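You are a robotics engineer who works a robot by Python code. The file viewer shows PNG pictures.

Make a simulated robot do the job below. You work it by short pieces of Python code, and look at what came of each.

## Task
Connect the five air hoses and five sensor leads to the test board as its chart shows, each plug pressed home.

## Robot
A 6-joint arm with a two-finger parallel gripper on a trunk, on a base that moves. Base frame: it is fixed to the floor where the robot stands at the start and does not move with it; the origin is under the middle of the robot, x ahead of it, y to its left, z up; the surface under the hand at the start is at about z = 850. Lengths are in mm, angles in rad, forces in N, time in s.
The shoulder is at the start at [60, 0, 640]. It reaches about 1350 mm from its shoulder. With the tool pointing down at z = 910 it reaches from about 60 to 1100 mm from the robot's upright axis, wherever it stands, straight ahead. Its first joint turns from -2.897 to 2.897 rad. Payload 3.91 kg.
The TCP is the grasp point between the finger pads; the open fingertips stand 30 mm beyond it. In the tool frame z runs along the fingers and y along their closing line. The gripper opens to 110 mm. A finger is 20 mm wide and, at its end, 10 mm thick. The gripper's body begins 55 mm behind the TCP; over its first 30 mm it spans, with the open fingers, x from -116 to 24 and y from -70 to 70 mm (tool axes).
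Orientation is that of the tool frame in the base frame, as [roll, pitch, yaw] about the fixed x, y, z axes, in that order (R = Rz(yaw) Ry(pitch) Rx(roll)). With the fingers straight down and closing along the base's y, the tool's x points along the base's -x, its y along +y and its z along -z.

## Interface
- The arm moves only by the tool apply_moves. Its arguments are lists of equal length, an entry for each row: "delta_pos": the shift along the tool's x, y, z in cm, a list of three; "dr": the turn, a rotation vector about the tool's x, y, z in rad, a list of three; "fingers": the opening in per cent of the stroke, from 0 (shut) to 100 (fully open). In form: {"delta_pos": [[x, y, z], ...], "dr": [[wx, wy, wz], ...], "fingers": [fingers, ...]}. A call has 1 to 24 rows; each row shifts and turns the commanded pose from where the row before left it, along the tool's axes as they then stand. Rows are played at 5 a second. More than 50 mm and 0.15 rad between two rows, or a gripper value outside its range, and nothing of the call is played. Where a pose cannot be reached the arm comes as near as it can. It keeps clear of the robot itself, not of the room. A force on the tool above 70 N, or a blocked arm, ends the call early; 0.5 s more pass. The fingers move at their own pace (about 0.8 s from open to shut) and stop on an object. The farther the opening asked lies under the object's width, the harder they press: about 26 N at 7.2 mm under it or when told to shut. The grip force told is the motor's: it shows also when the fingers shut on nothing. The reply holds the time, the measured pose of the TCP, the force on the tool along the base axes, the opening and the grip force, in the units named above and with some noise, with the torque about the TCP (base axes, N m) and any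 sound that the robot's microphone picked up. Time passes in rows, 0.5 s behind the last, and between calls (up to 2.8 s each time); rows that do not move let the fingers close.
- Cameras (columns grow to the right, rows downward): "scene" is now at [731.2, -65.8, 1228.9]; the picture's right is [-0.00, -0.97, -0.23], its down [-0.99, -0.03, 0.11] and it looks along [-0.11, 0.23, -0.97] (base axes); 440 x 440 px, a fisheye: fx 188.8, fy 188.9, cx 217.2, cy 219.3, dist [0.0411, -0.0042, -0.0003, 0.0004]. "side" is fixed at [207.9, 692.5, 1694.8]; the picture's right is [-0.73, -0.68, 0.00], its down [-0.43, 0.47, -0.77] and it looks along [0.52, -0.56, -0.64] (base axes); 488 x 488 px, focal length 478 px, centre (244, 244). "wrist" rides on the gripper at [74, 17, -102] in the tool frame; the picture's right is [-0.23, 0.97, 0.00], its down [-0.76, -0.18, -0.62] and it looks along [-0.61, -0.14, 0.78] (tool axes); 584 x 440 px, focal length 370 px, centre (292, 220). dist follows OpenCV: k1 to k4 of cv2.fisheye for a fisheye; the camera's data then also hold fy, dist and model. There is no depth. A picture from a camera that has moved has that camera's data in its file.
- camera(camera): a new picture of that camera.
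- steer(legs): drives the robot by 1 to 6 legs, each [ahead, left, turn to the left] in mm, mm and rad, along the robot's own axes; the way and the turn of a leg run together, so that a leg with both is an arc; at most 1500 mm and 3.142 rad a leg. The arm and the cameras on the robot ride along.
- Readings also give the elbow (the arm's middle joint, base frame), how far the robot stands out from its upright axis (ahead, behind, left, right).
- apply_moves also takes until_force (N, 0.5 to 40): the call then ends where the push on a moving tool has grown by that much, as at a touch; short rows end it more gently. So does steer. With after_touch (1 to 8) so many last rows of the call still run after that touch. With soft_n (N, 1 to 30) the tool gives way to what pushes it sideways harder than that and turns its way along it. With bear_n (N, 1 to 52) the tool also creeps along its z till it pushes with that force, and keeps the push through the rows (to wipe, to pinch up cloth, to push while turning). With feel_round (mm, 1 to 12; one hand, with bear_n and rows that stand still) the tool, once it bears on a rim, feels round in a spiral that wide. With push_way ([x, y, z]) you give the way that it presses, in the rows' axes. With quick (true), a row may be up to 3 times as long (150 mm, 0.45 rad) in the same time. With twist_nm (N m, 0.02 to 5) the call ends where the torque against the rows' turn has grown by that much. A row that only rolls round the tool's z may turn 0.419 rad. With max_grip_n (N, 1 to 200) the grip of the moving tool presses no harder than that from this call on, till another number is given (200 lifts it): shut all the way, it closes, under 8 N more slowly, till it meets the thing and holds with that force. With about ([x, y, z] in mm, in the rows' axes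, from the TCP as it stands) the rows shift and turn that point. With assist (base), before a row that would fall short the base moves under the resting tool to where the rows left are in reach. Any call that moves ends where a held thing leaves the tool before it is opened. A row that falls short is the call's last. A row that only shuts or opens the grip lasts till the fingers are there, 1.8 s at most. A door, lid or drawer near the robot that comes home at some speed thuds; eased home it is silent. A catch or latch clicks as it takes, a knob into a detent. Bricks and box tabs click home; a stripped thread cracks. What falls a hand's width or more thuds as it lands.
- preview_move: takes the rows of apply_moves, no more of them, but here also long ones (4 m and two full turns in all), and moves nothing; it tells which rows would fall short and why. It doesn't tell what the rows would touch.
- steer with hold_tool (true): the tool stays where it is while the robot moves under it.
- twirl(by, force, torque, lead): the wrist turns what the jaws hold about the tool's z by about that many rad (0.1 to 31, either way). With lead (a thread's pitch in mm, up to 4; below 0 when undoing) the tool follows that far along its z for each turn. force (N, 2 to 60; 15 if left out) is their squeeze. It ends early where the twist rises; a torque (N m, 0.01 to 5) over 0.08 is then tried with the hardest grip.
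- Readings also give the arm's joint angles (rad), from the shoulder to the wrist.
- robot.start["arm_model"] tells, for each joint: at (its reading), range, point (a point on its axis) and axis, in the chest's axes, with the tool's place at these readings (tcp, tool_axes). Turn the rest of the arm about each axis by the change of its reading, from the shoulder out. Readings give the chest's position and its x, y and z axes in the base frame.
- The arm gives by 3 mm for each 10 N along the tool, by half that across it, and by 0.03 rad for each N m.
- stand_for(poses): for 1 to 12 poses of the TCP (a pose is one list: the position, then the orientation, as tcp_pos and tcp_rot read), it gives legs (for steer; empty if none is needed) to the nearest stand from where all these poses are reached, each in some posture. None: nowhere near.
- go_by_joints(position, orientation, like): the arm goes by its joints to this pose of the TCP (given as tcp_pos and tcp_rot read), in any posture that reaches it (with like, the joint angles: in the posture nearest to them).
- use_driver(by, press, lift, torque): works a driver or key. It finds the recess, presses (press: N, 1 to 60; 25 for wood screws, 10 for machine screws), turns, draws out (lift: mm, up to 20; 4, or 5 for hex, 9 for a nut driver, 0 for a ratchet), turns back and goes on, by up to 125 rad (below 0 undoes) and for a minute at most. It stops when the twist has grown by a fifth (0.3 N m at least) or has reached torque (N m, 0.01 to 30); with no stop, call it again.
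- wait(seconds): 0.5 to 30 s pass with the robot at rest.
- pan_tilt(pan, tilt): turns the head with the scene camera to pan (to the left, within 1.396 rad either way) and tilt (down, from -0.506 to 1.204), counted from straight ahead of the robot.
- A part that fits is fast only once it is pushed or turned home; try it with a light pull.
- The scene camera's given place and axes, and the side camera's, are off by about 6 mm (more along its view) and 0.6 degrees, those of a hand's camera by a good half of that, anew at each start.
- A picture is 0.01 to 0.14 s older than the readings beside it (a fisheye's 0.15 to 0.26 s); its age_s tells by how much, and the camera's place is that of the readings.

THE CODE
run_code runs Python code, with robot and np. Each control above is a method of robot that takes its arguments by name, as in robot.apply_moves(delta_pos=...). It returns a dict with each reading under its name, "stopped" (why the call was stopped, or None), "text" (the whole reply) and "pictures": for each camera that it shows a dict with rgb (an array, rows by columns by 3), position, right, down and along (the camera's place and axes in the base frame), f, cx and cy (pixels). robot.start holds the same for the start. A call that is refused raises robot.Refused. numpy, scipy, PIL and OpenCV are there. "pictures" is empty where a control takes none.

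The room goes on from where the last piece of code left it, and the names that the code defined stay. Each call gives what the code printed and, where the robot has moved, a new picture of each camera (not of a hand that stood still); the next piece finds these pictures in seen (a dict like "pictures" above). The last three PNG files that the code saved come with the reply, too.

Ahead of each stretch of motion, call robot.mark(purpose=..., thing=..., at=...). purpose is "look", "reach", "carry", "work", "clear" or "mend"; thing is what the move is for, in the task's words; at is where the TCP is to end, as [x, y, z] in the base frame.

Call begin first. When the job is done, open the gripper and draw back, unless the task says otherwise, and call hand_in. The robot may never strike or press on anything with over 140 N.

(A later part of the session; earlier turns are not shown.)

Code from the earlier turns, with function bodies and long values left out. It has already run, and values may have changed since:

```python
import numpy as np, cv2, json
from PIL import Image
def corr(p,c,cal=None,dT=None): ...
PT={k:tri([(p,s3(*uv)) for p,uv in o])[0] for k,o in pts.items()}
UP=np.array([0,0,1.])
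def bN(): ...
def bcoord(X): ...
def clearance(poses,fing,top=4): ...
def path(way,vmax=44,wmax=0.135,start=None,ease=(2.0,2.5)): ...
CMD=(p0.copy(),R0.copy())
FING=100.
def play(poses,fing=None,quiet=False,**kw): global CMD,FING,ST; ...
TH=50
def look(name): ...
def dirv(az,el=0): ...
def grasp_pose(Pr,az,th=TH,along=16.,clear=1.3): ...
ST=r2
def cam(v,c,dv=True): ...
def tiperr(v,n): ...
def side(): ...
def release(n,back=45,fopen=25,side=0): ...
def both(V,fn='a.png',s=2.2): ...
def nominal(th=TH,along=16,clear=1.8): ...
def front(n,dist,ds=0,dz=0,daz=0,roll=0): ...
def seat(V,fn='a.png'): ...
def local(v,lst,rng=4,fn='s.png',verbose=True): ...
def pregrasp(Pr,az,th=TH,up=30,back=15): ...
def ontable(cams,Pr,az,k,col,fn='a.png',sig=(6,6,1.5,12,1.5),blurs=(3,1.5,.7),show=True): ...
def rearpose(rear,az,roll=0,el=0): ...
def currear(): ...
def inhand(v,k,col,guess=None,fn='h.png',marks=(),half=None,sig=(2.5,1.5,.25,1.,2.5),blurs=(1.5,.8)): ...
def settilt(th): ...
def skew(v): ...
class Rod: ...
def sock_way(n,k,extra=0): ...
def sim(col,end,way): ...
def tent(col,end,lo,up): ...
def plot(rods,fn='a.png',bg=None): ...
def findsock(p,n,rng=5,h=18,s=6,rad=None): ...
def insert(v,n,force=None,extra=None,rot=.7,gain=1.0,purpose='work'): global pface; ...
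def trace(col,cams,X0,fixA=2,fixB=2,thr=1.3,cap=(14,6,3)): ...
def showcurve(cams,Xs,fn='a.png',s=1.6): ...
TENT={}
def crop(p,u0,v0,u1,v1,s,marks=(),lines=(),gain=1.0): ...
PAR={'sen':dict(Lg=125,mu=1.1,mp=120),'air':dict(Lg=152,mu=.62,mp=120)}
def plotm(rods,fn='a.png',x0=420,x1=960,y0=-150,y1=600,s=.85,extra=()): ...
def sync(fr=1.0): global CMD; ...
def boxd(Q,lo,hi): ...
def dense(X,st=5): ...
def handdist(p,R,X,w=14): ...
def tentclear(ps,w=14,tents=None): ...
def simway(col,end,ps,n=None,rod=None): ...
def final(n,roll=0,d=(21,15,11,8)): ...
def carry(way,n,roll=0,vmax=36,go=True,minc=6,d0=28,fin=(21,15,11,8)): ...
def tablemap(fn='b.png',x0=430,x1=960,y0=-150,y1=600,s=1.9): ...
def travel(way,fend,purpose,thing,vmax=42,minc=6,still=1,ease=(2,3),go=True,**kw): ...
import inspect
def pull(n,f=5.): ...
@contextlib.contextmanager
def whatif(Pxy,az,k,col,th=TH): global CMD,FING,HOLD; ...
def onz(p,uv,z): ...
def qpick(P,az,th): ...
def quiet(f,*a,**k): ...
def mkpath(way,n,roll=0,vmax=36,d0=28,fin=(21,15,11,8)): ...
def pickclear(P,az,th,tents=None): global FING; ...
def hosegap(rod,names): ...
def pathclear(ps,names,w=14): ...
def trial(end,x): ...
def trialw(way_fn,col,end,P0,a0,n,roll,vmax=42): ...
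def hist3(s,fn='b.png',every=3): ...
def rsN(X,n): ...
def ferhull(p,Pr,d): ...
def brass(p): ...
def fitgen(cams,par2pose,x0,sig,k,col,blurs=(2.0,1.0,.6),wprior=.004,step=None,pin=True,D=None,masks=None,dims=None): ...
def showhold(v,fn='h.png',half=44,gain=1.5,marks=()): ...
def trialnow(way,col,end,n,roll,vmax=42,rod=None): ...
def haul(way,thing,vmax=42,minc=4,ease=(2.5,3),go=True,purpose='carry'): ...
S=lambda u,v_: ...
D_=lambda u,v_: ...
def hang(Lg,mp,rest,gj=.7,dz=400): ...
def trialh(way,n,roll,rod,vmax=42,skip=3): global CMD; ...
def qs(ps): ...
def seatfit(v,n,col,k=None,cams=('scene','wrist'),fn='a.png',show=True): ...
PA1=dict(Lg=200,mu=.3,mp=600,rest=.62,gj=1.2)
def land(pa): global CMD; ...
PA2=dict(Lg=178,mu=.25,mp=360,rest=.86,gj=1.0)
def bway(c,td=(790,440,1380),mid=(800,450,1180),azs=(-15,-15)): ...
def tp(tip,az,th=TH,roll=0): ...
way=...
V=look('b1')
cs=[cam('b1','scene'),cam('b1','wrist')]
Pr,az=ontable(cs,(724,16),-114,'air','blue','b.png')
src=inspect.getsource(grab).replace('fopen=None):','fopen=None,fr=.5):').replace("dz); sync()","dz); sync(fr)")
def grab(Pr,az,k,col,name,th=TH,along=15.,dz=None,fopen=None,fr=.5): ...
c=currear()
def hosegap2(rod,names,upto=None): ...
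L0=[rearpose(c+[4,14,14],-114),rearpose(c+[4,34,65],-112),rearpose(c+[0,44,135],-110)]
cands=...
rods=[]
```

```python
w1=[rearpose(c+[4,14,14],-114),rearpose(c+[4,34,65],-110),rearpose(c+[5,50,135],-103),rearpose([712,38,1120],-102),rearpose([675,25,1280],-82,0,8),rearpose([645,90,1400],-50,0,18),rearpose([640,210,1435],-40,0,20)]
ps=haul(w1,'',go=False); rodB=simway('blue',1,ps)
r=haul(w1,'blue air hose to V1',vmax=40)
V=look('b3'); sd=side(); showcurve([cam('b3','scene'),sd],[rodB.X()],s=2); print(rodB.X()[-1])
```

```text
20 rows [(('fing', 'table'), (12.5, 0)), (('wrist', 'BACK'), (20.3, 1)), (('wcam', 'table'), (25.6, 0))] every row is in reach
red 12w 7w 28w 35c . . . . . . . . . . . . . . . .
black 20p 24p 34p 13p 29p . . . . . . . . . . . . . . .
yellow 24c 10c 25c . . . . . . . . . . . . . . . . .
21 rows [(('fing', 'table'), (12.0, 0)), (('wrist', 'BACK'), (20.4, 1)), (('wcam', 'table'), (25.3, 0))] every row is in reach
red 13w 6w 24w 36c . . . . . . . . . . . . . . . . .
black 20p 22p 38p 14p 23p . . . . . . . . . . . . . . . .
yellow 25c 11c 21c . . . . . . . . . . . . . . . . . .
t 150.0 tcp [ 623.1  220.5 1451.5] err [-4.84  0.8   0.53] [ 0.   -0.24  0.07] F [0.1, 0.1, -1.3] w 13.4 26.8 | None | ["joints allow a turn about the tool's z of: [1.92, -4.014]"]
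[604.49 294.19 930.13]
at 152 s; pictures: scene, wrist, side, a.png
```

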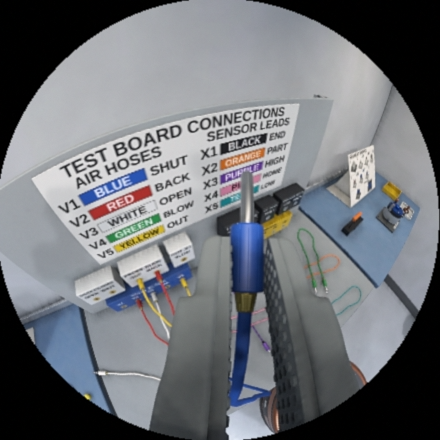

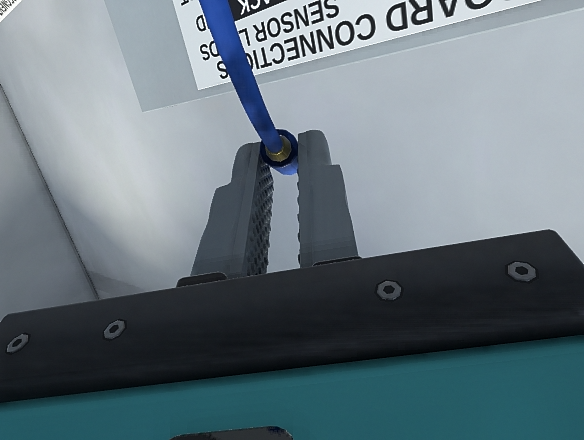

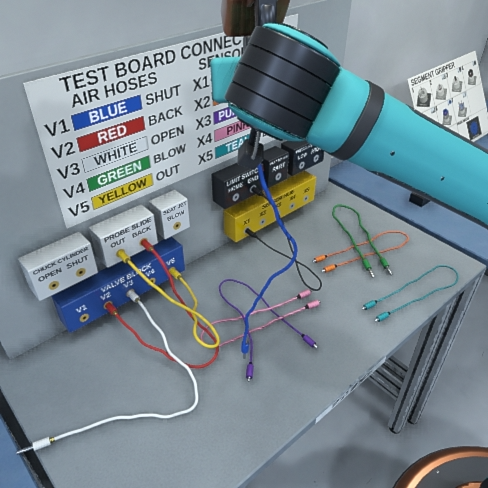

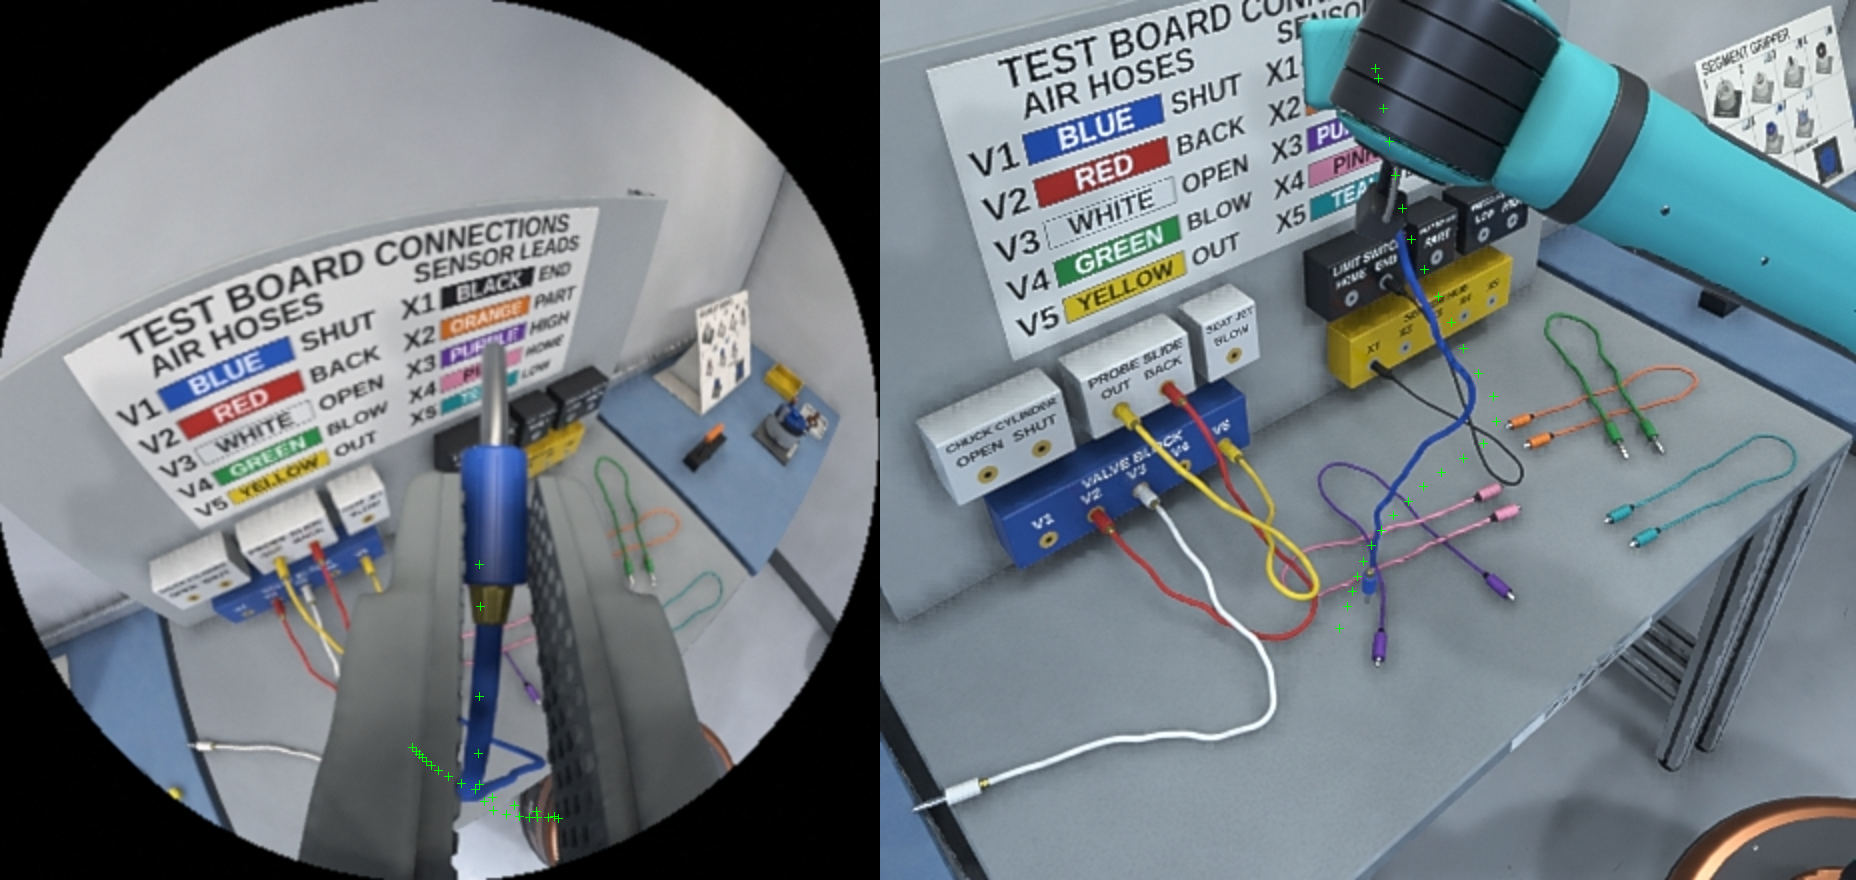

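```python
V=look('b4'); sd=side(); sc_=cam('b4','scene')
Image.fromarray(np.hstack([crop(sc_,180,300,320,440,6.4),crop(sd,190,150,390,374,4)])).save('a.png'); print(rodB.X().round(0)[::2])
```

```text
[[ 640.  210. 1435.]
 [ 619.  225. 1418.]
 [ 595.  239. 1382.]
 [ 576.  243. 1342.]
 [ 554.  238. 1303.]
 [ 534.  231. 1264.]
 [ 510.  221. 1226.]
 [ 510.  228. 1183.]
 [ 534.  246. 1149.]
 [ 555.  260. 1112.]
 [ 573.  273. 1073.]
 [ 586.  281. 1031.]
 [ 594.  287.  987.]
 [ 604.  294.  930.]]
at 158 s; pictures: a.png
```

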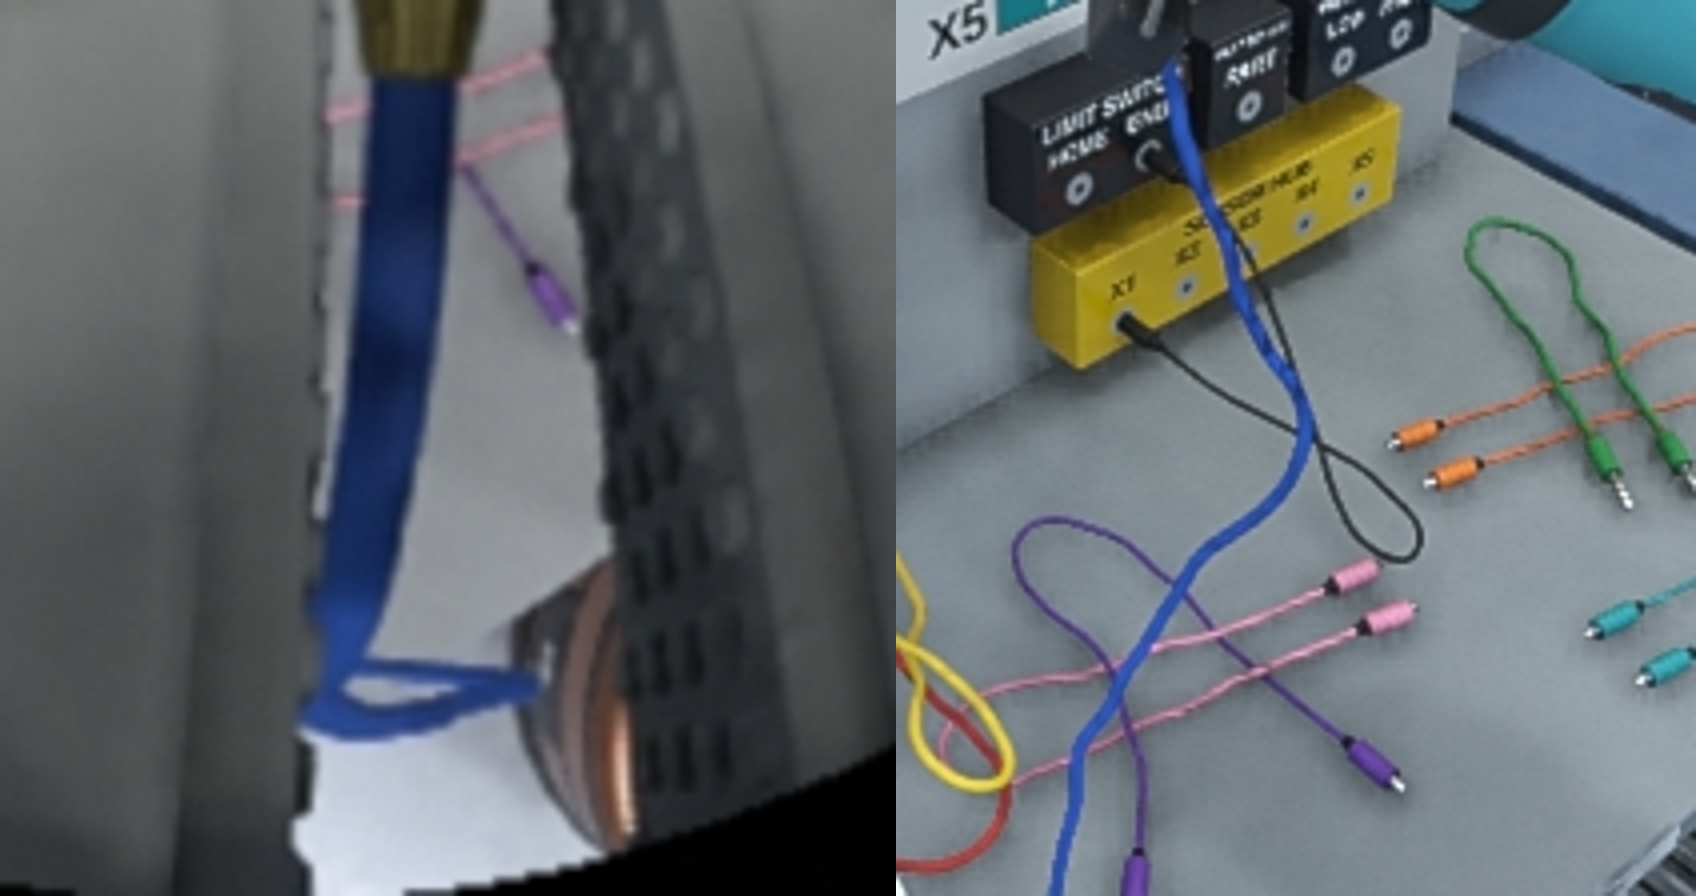

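```python
sd=side(); r_=robot.camera(camera='scene'); sc2=corr(r_['pictures']['scene'],'scene'); print(r_.get('time_s'))
Image.fromarray(np.hstack([crop(sc2,180,300,320,440,6.4),crop(sd,170,150,390,470,2.8,marks=rodB.X())])).save('a.png')
```

```text
None
at 162 s; pictures: a.png
```

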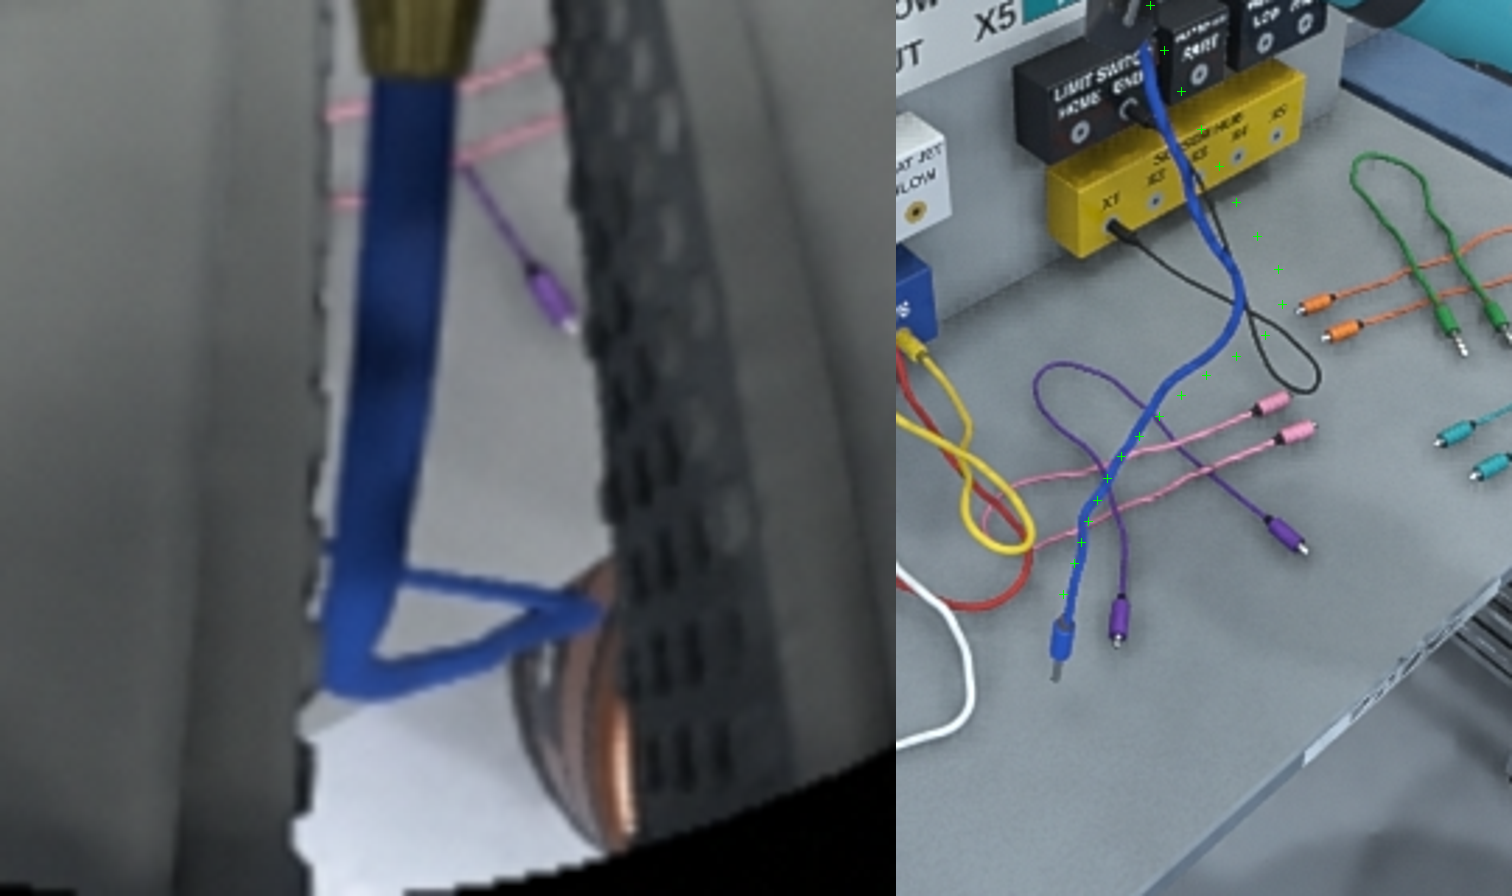

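```python
WH=np.array([[881,304,910],[840,312,905],[780,330,895],[720,338,885],[660,345,868],[621,380,855],[642,424,853],[680,455,853],[712,497,853],[740,550,853],[765,600,857]],float); TENT['white']=rsN(WH,26)[0]
rods=[]
def wayB(td,mid,a1,a2): return [rearpose([660,330,1435],-40,0,20),rearpose([td[0]-35,td[1]-8,1415],a1,0,20),rearpose(td,a1,0,18),rearpose(mid,a2,0,5),front('V1',62,ds=2,dz=62,daz=(a2+6)*.35)]
for a in [([760,400,1350],[790,410,1160],-40,-35),([750,390,1350],[790,400,1160],-50,-45),([770,400,1350],[800,400,1160],-30,-25)]:
    s=trialnow(wayB(*a),'blue',1,'V1',0,vmax=40,rod=rodB); rods.append(s); print('   touch',[X[-1].round(0) for X in s.hist if X[-1,2]<860][0])
PAR['air']=dict(PA1,mu=.2); rb2=Rod('blue',1,**PAR['air']); rb2.carry([(700,40,1130,-100),(640,210,1500,-40)],ds=25,da=8); PAR['air']=PA2
rb2.R[0]=rodB.R[0].copy()
for a in [([760,400,1350],[790,410,1160],-40,-35),([750,390,1350],[790,400,1160],-50,-45),([770,400,1350],[800,400,1160],-30,-25)]:
    s=trialnow(wayB(*a),'blue',1,'V1',0,vmax=40,rod=rb2); rods.append(s); print('   touch',[X[-1].round(0) for X in s.hist if X[-1,2]<860][0])
quiet(plotm,rods,'a.png',y0=-50,y1=700); hist3(rods[0],every=2)
```

```text
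24 rows; loose [861. 548. 852.] 20 hand-tent 87 hose-yellow 48 tip ymax 557.0 xmin 719.0 zmax 930.0
   touch [719. 485. 854.]
24 rows; loose [881. 520. 852.] 9 hand-tent 80 hose-yellow 48 tip ymax 524.0 xmin 724.0 zmax 930.0
   touch [724. 480. 853.]
25 rows; loose [837. 570. 852.] 31 hand-tent 86 hose-yellow 48 tip ymax 584.0 xmin 712.0 zmax 930.0
   touch [715. 478. 852.]
24 rows; loose [835. 619. 851.] 28 hand-tent 87 hose-yellow 70 tip ymax 632.0 xmin 684.0 zmax 905.0
   touch [687. 477. 848.]
24 rows; loose [868. 594. 851.] 16 hand-tent 80 hose-yellow 70 tip ymax 601.0 xmin 693.0 zmax 905.0
   touch [693. 476. 854.]
25 rows; loose [793. 642. 851.] 41 hand-tent 86 hose-yellow 70 tip ymax 660.0 xmin 684.0 zmax 905.0
   touch [684. 466. 851.]
at 162 s; pictures: a.png, b.png
```

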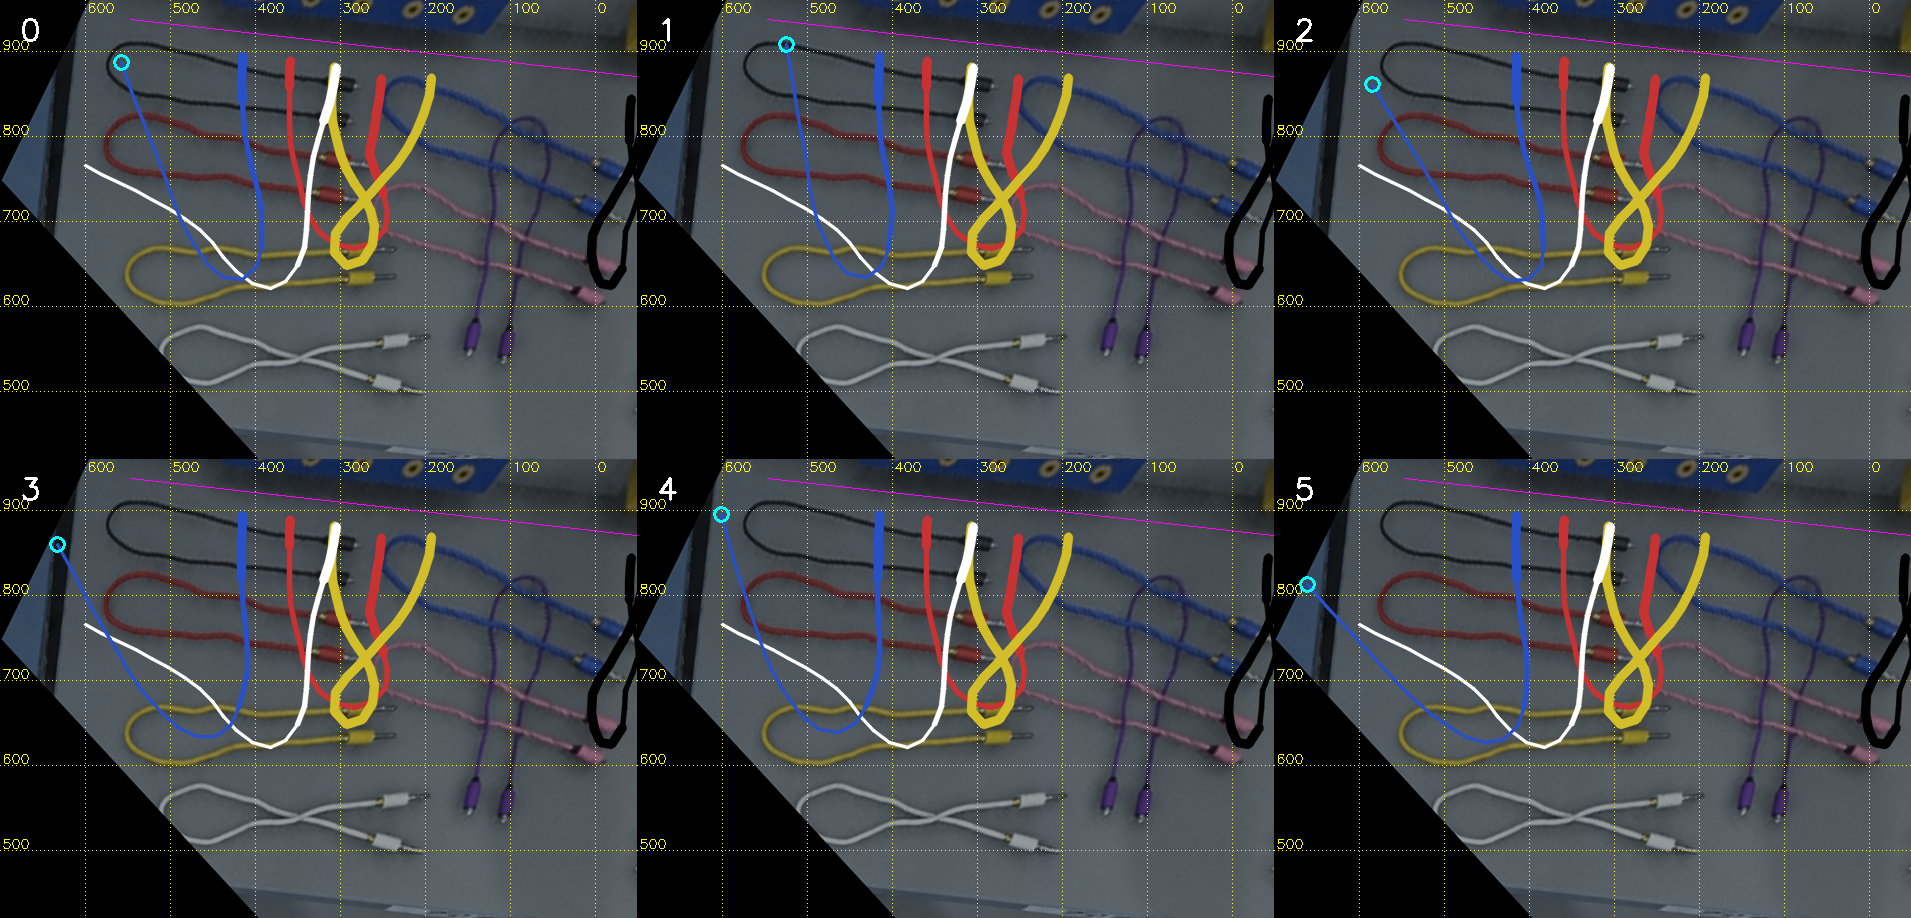

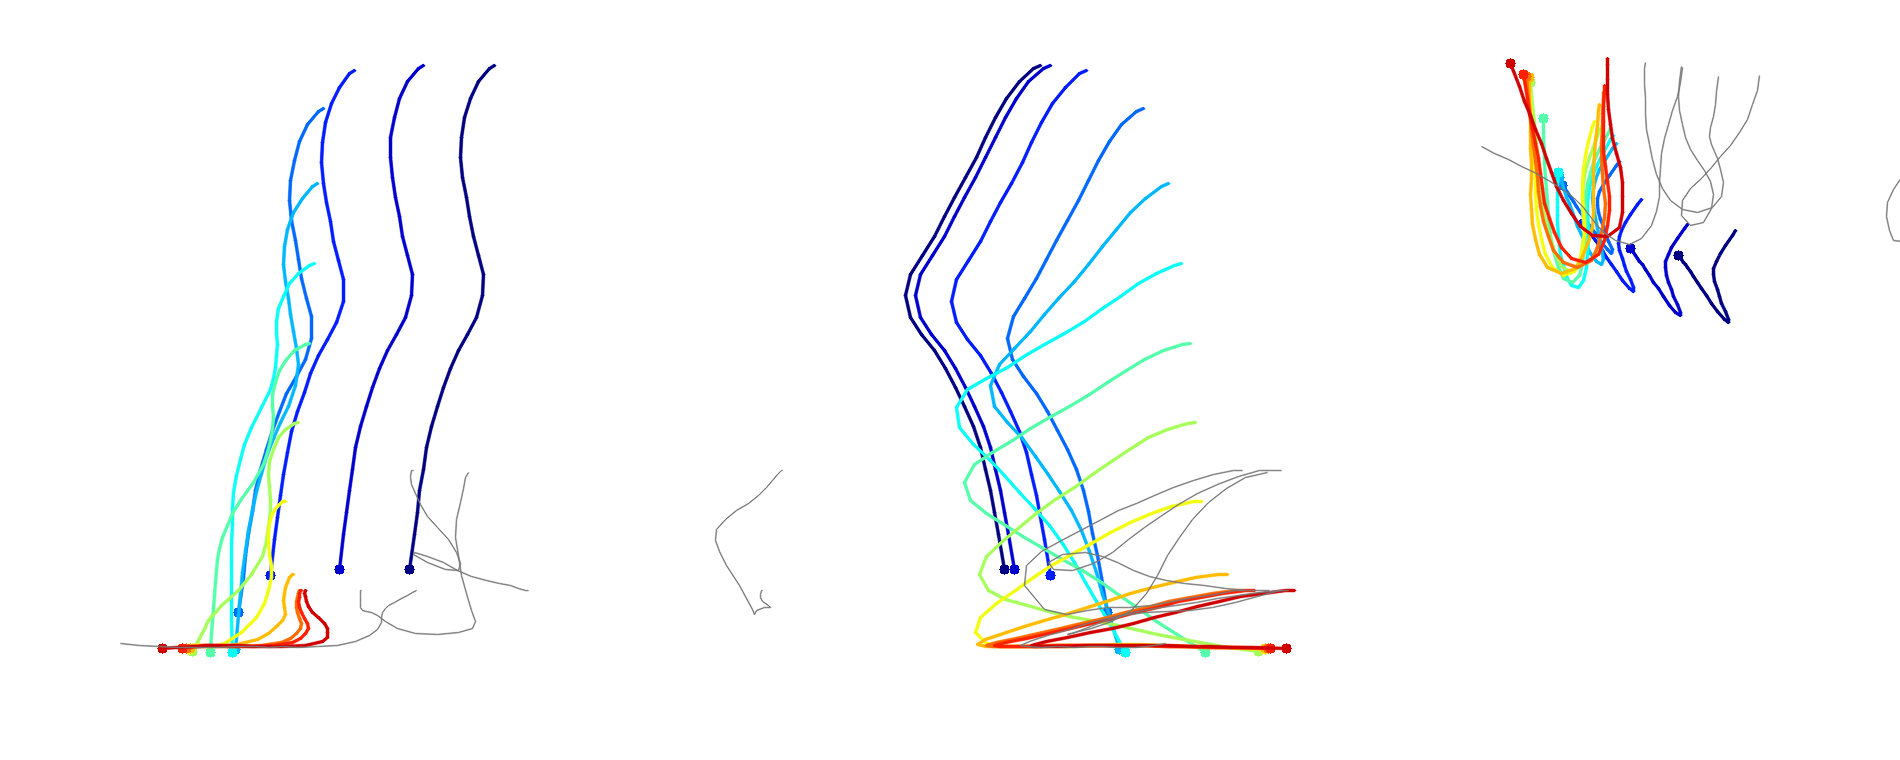

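```python
wb=[rearpose([662,325,1438],-42,0,20),rearpose([738,378,1420],-45,0,20),rearpose([772,386,1352],-45,0,18),rearpose([796,402,1160],-42,0,5),rearpose([802,416,1080],-34,0,2)]
r=haul(wb,'blue air hose to V1',vmax=36)
V=look('b5'); sd=side()
Image.fromarray(np.hstack([crop(cam('b5','scene'),0,0,440,440,2),crop(sd,0,228,260,488,3.385)[:880,:880]])).save('a.png')
```

```text
18 rows [(('fing', 'upV'), (94.2, 17)), (('fing', 'OUT'), (110.5, 17)), (('head', 'upV'), (137.9, 17))] every row is in reach
t 169.3 tcp [ 795.8  421.8 1100.4] err [2.11 0.63 0.43] [ 0.35 -0.18 -0.29] F [0.0, 1.1, 0.1] w 13.4 25.3 | None | ["joints allow a turn about the tool's z of: [1.571, -4.363]"]
at 171 s; pictures: scene, wrist, side, a.png
```

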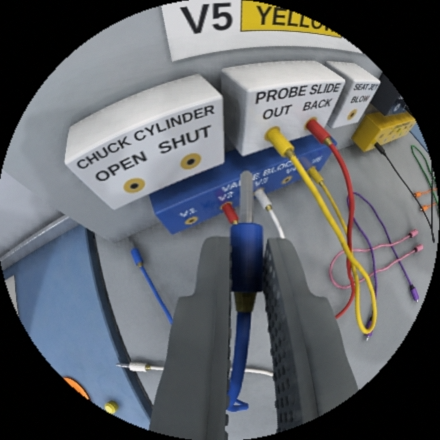

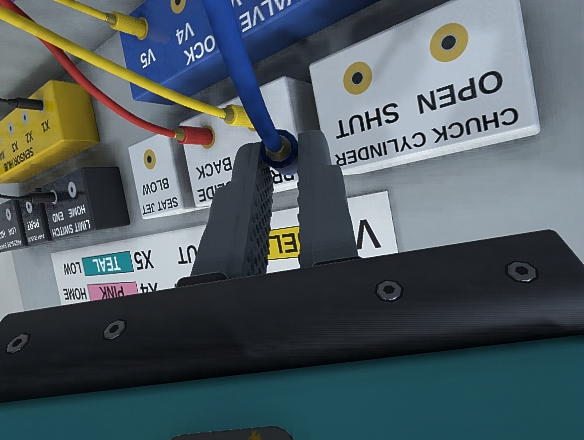

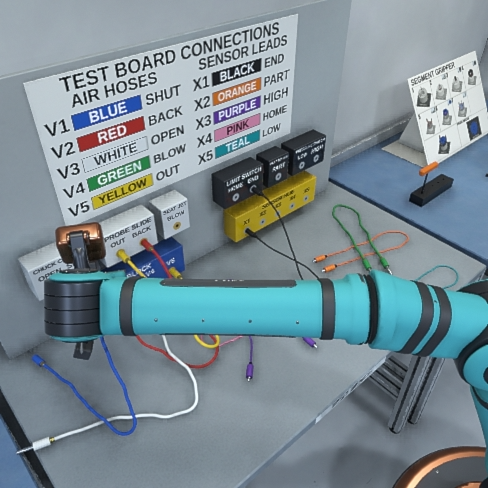

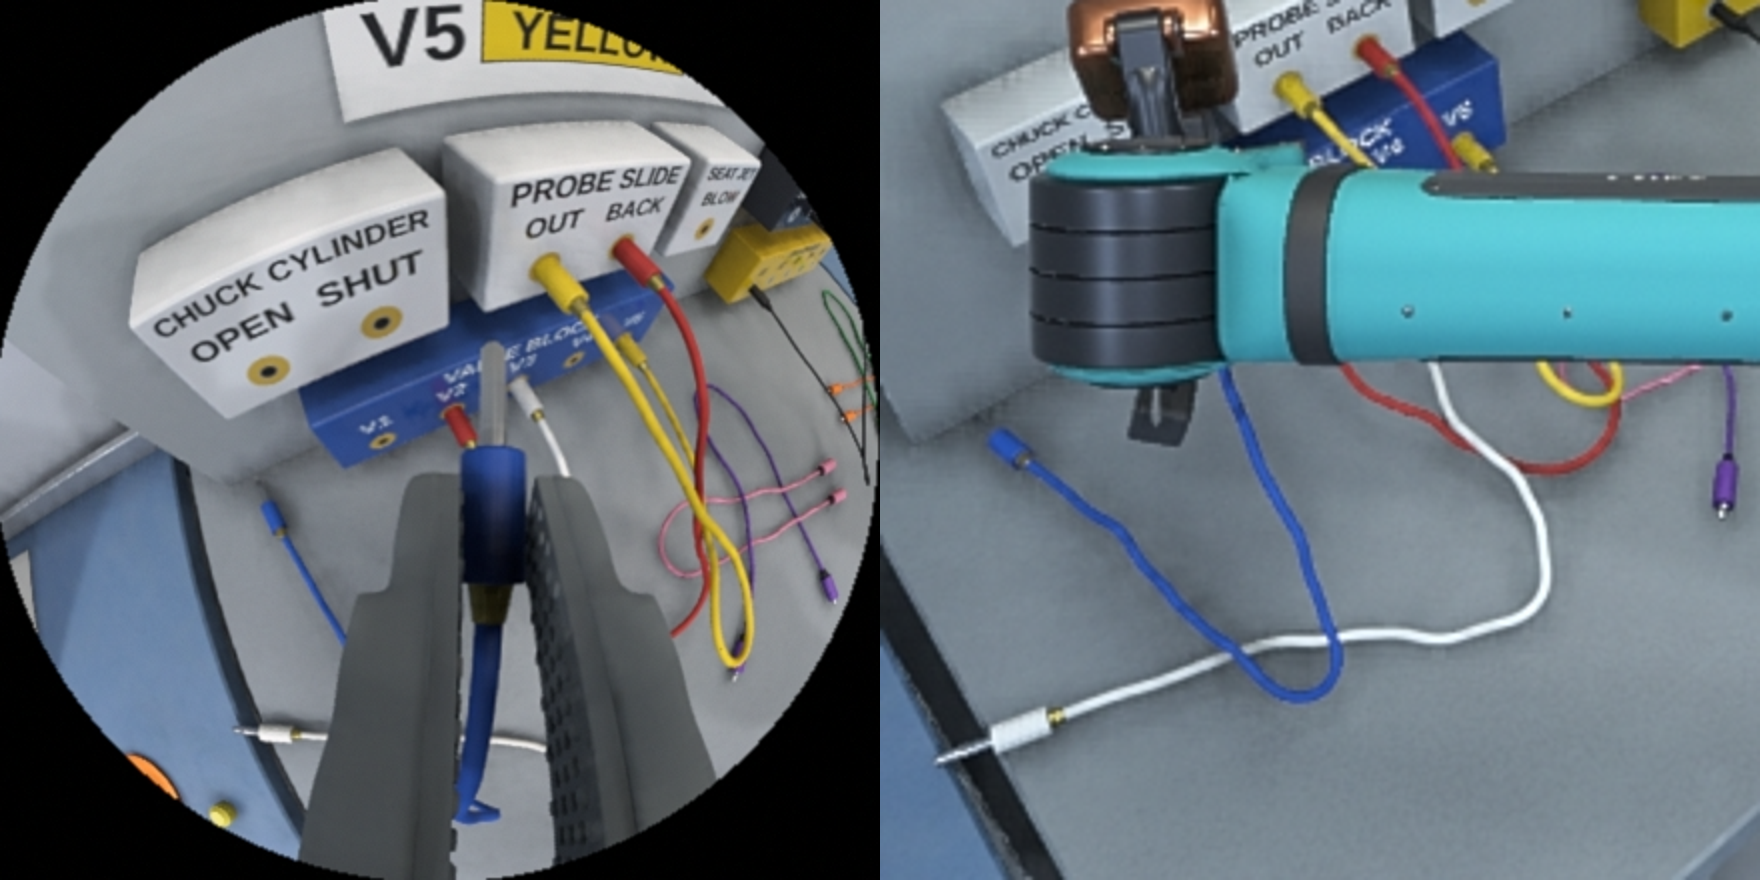

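```python
print(onz(sd,[41.5,363.5],857),onz(sd,[33.5,355.5],857))
r=carry([rearpose([806,424,1000],-22),front('V1',50,ds=0,dz=30,daz=-4)],'V1',0)
v='b6'; V=look(v)
local(v,[('scene','V1'),('scene','SHUT'),('wrist','V1'),('wrist','V4'),('scene','V4')])
print(inhand(v,'air','blue',marks=[PT['V1']],half=48,sig=(1.5,1,.25,1,1.))); print(tiperr(v,'V1'))
```

```text
[926.45 523.11 857.  ] [957.31 524.11 857.  ]
11 rows [(('fing', 'V2'), (31.6, 10)), (('fing', 'valve'), (44.1, 10)), (('head', 'upV'), (53.0, 10))] every row is in reach
red . . . . . . 35f 34f 33f 33f 32f
t 173.7 tcp [850.3 418.7 932.1] err [ 2.14 -0.56  2.17] [ 0.25 -0.21 -0.2 ] F [-0.3, 0.6, -0.5] w 13.4 25.6 | None | ["joints allow a turn about the tool's z of: [1.745, -4.189]"]
local b6 [('s', 'V1'), ('w', 'V4')] dv [-0.85  0.47  0.12] [-0.06  0.01  0.07] dh [-0.38 -0.18 -0.23] res px [0.1, 0.2, 0.2, 0.1]
change fwd,up,side,yaw,pitch [-0.57  0.01  0.29 -1.07 -0.28] score 2.26
hold rear [10.69  0.44 19.2 ] tilt 52.2 yaw -1.1
(array([858.03, 418.81, 911.99]), array([-6.9, -0.1]))
[-7.22 -0.31  2.26]
at 174 s; pictures: scene, wrist, side, s.png, h.png
```

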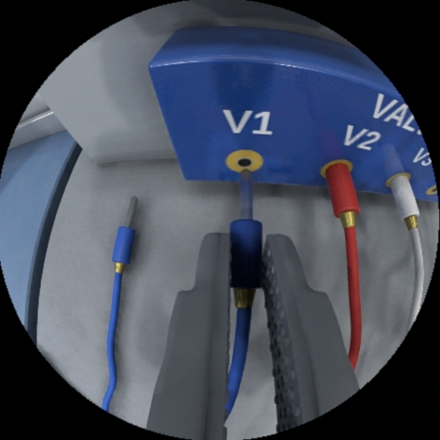

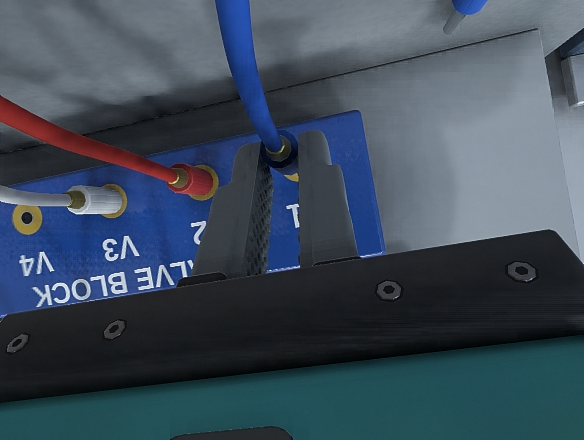

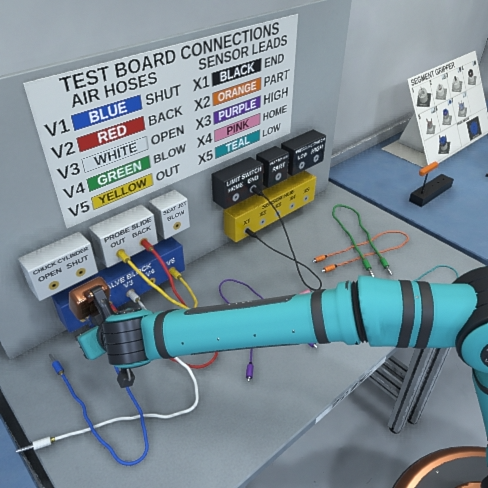

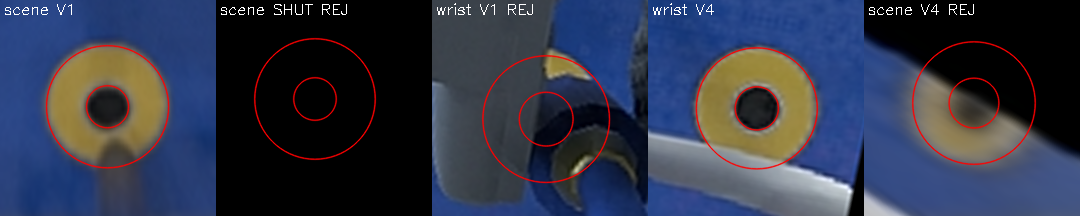

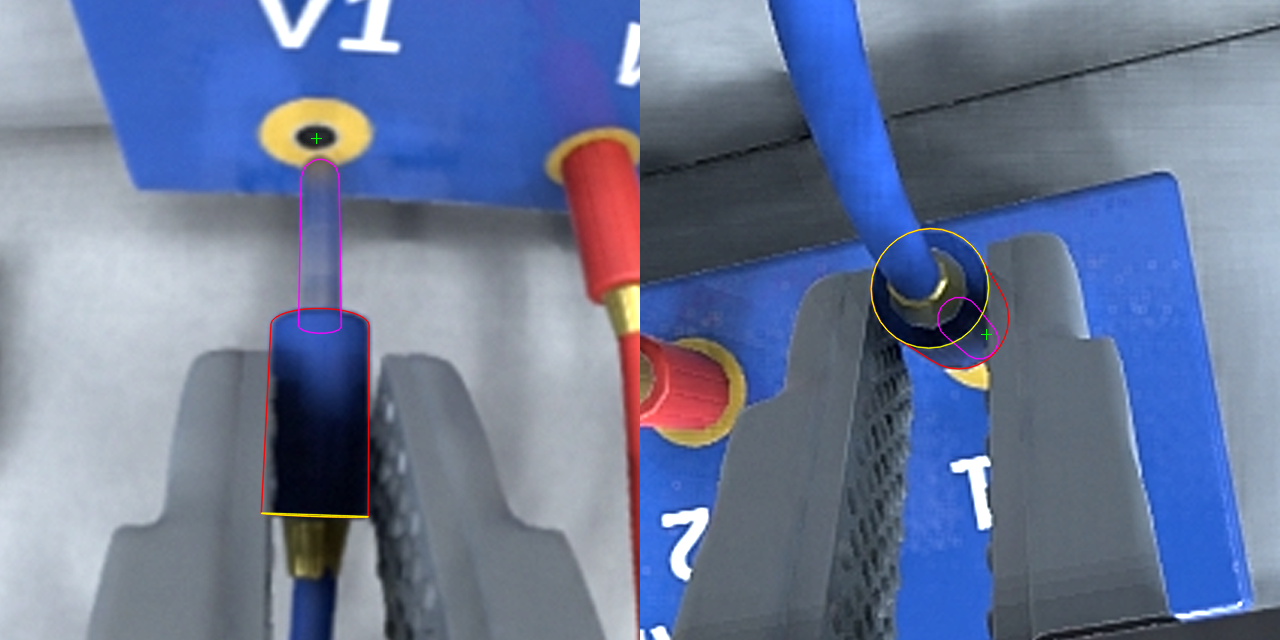

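```python
r,dep=insert(v,'V1',gain=.8)
if 'snap' in r['text']: pull('V1',5)
V=look('b7'); seat(V); tablemap('b.png',430,1000,100,720,1.8)
```

```text
err [-7.22 -0.25  1.81] turn [-0.01 -0.07  0.42] 13 rows
t 177.0 tcp [885.6 414.9 929.7] err [-7.11  1.14 -0.51] [0.09 0.52 0.03] F [-3.1, 0.7, -1.4] w 13.4 26.0 | stopped in row 13: the force on the tool changed by as much as was asked; the commanded pose now lies on the row's line, as far along as the tool got | ["joints allow a turn about the tool's z of: [1.745, -4.189]", 'heard: snap', "stopped in row 13: the force on the tool changed by as much as was asked; the commanded pose now lies on the row's line, as far along as the tool got"]
depth [28.31  0.35 -0.51] of 29.5
t 178.3 tcp [885.3 414.5 929.3] err [ 5.07 -1.   -0.4 ] [-0.04 -0.4   0.4 ] F [1.5, 2.7, -0.2] w 13.4 26.1 | stopped in row 4: the force on the tool changed by as much as was asked; the commanded pose now lies on the row's line, as far along as the tool got | ["joints allow a turn about the tool's z of: [1.745, -4.189]", "stopped in row 4: the force on the tool changed by as much as was asked; the commanded pose now lies on the row's line, as far along as the tool got"]
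pull: moved [-0.25 -0.43 -0.4 ] force along n -3.2 -> 1.2
at 178 s; pictures: scene, wrist, side, a.png, b.png
```

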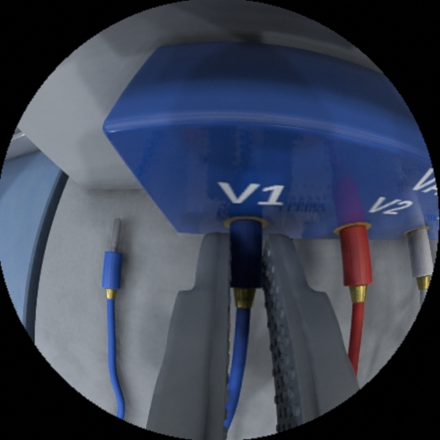

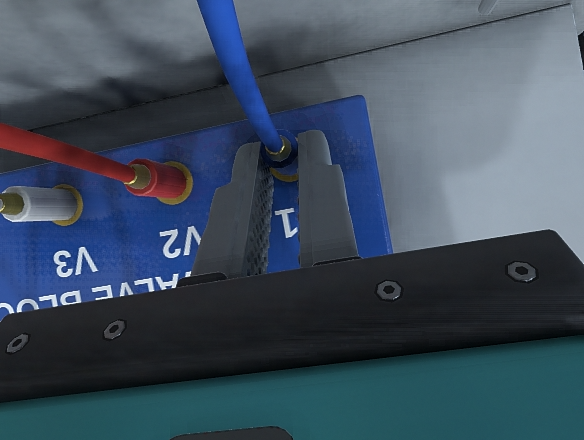

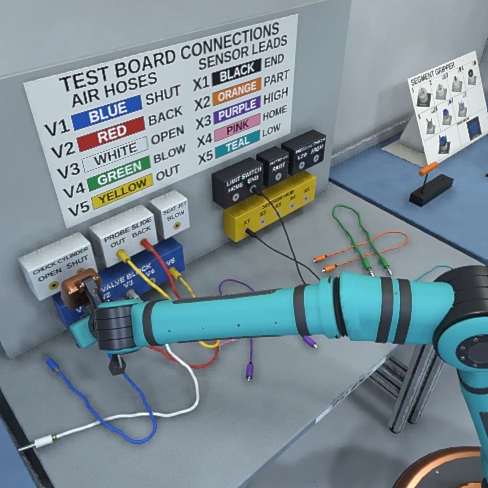

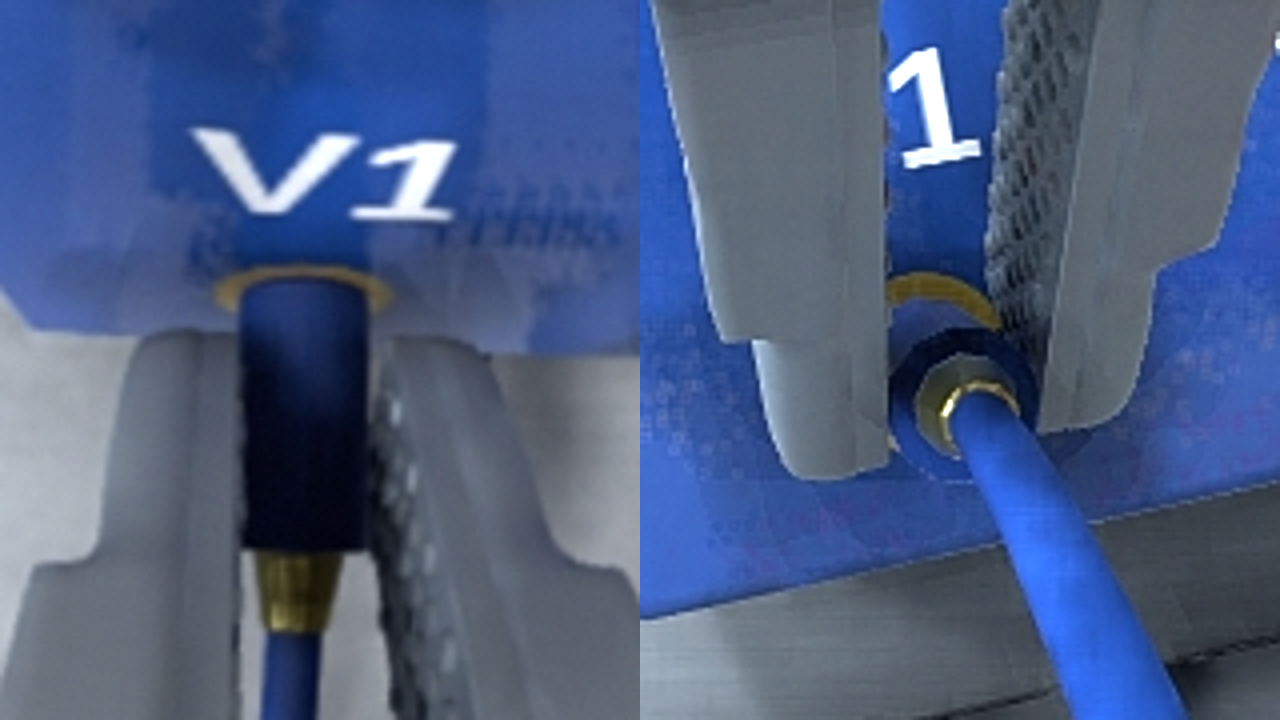

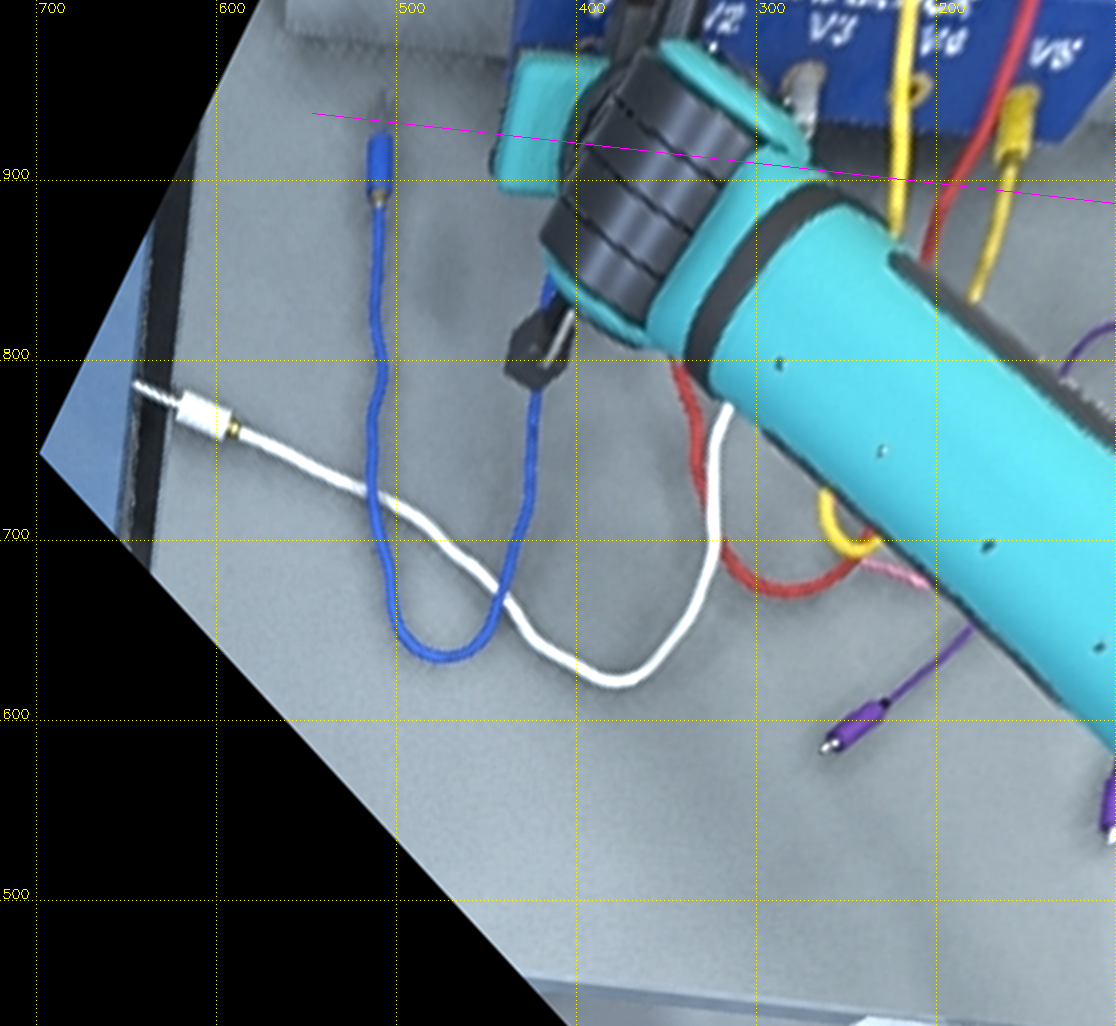

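```python
def pull(n,f=4.5):
    pre=0 if ST['stopped'] else max(0,(CMD[0]-np.array(ST['tcp_pos']))@bN())
    sync(); pS,RS=CMD; F0=np.array(ST['ft_force'])@bN()
    robot.mark(purpose='work',thing=f'light pull on the plug in {n}',at=(pS-1*bN()).tolist())
    al=([pre*.5,pre] if pre>1.5 else [])+[pre+a for a in (1.2,2.4,3.4,4.4,5.4,6.4)]
    r=play([(pS-a*bN(),RS) for a in al],0,until_force=f+min(max(0,-F0),3.))
    print('pull: moved',(bcoord(r['tcp_pos'])-bcoord(pS))[0],'force along n',round(F0,1),'->',(np.array(r['ft_force'])@bN()).round(1)); return r
TENT['blue']=rsN(np.array([[894,415,910],[850,420,906],[780,428,892],[700,440,868],[650,452,856],[635,475,853],[660,500,853],[730,513,858],[800,508,853],[860,510,853]],float),26)[0]
P0=(897,510); a0=-3
for th in (50,54): print(th,clearance([grasp_pose(np.array([*P0,857.]),a0,th,14.5)],26,6))
release('V1',fopen=24)
pre=pregrasp(P0,a0,up=28,back=18)
way=[tp([862,455,945],-5),tp([880,503,912],-3),pre]
r=travel(way,26,'reach','blue air hose, free plug',still=2,vmax=30)
V=look('b8'); both(V); cs=[cam('b8','scene'),cam('b8','wrist')]
Pr,az=ontable(cs,P0,a0,'air','blue','b.png')
```

```text
50 [(('fing', 'table'), (1.3, 0)), (('wcam', 'table'), (18.6, 0)), (('head', 'upV'), (34.5, 0)), (('head', 'valve'), (38.8, 0)), (('fing', 'valve'), (41.3, 0)), (('body', 'table'), (45.2, 0))]
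54 [(('fing', 'table'), (1.3, 0)), (('wcam', 'table'), (7.3, 0)), (('body', 'table'), (39.9, 0)), (('fing', 'valve'), (41.1, 0)), (('head', 'valve'), (42.3, 0)), (('head', 'upV'), (43.1, 0))]
t 180.3 tcp [843.3 418.2 956.9] err [-0.69  0.04 -0.09] [-0.07  0.01 -0.55] F [0.0, 0.2, -0.3] w 26.4 0.0 | None | ["joints allow a turn about the tool's z of: [1.745, -4.189]"]
6 rows [(('fing', 'table'), (29.3, 5)), (('fing', 'V1'), (30.6, 0)), (('head', 'upV'), (41.4, 5))] every row is in reach
blue 25f 29f 38f . 35b 28b
t 182.5 tcp [870.6 510.5 905.5] err [-1.45 -0.81 -0.74] [-0.07 -0.24 -0.26] F [-0.1, 0.4, -0.6] w 28.6 0.1 | None | ['mean force: [0.5, -0.12, -0.24]', "joints allow a turn about the tool's z of: [1.745, -4.189]"]
blue rear [893.35 509.69 856.5 ] mid z 856.5 az,el [-0.82 -0.01] score 3.73
at 183 s; pictures: scene, wrist, side, a.png, b.png
```

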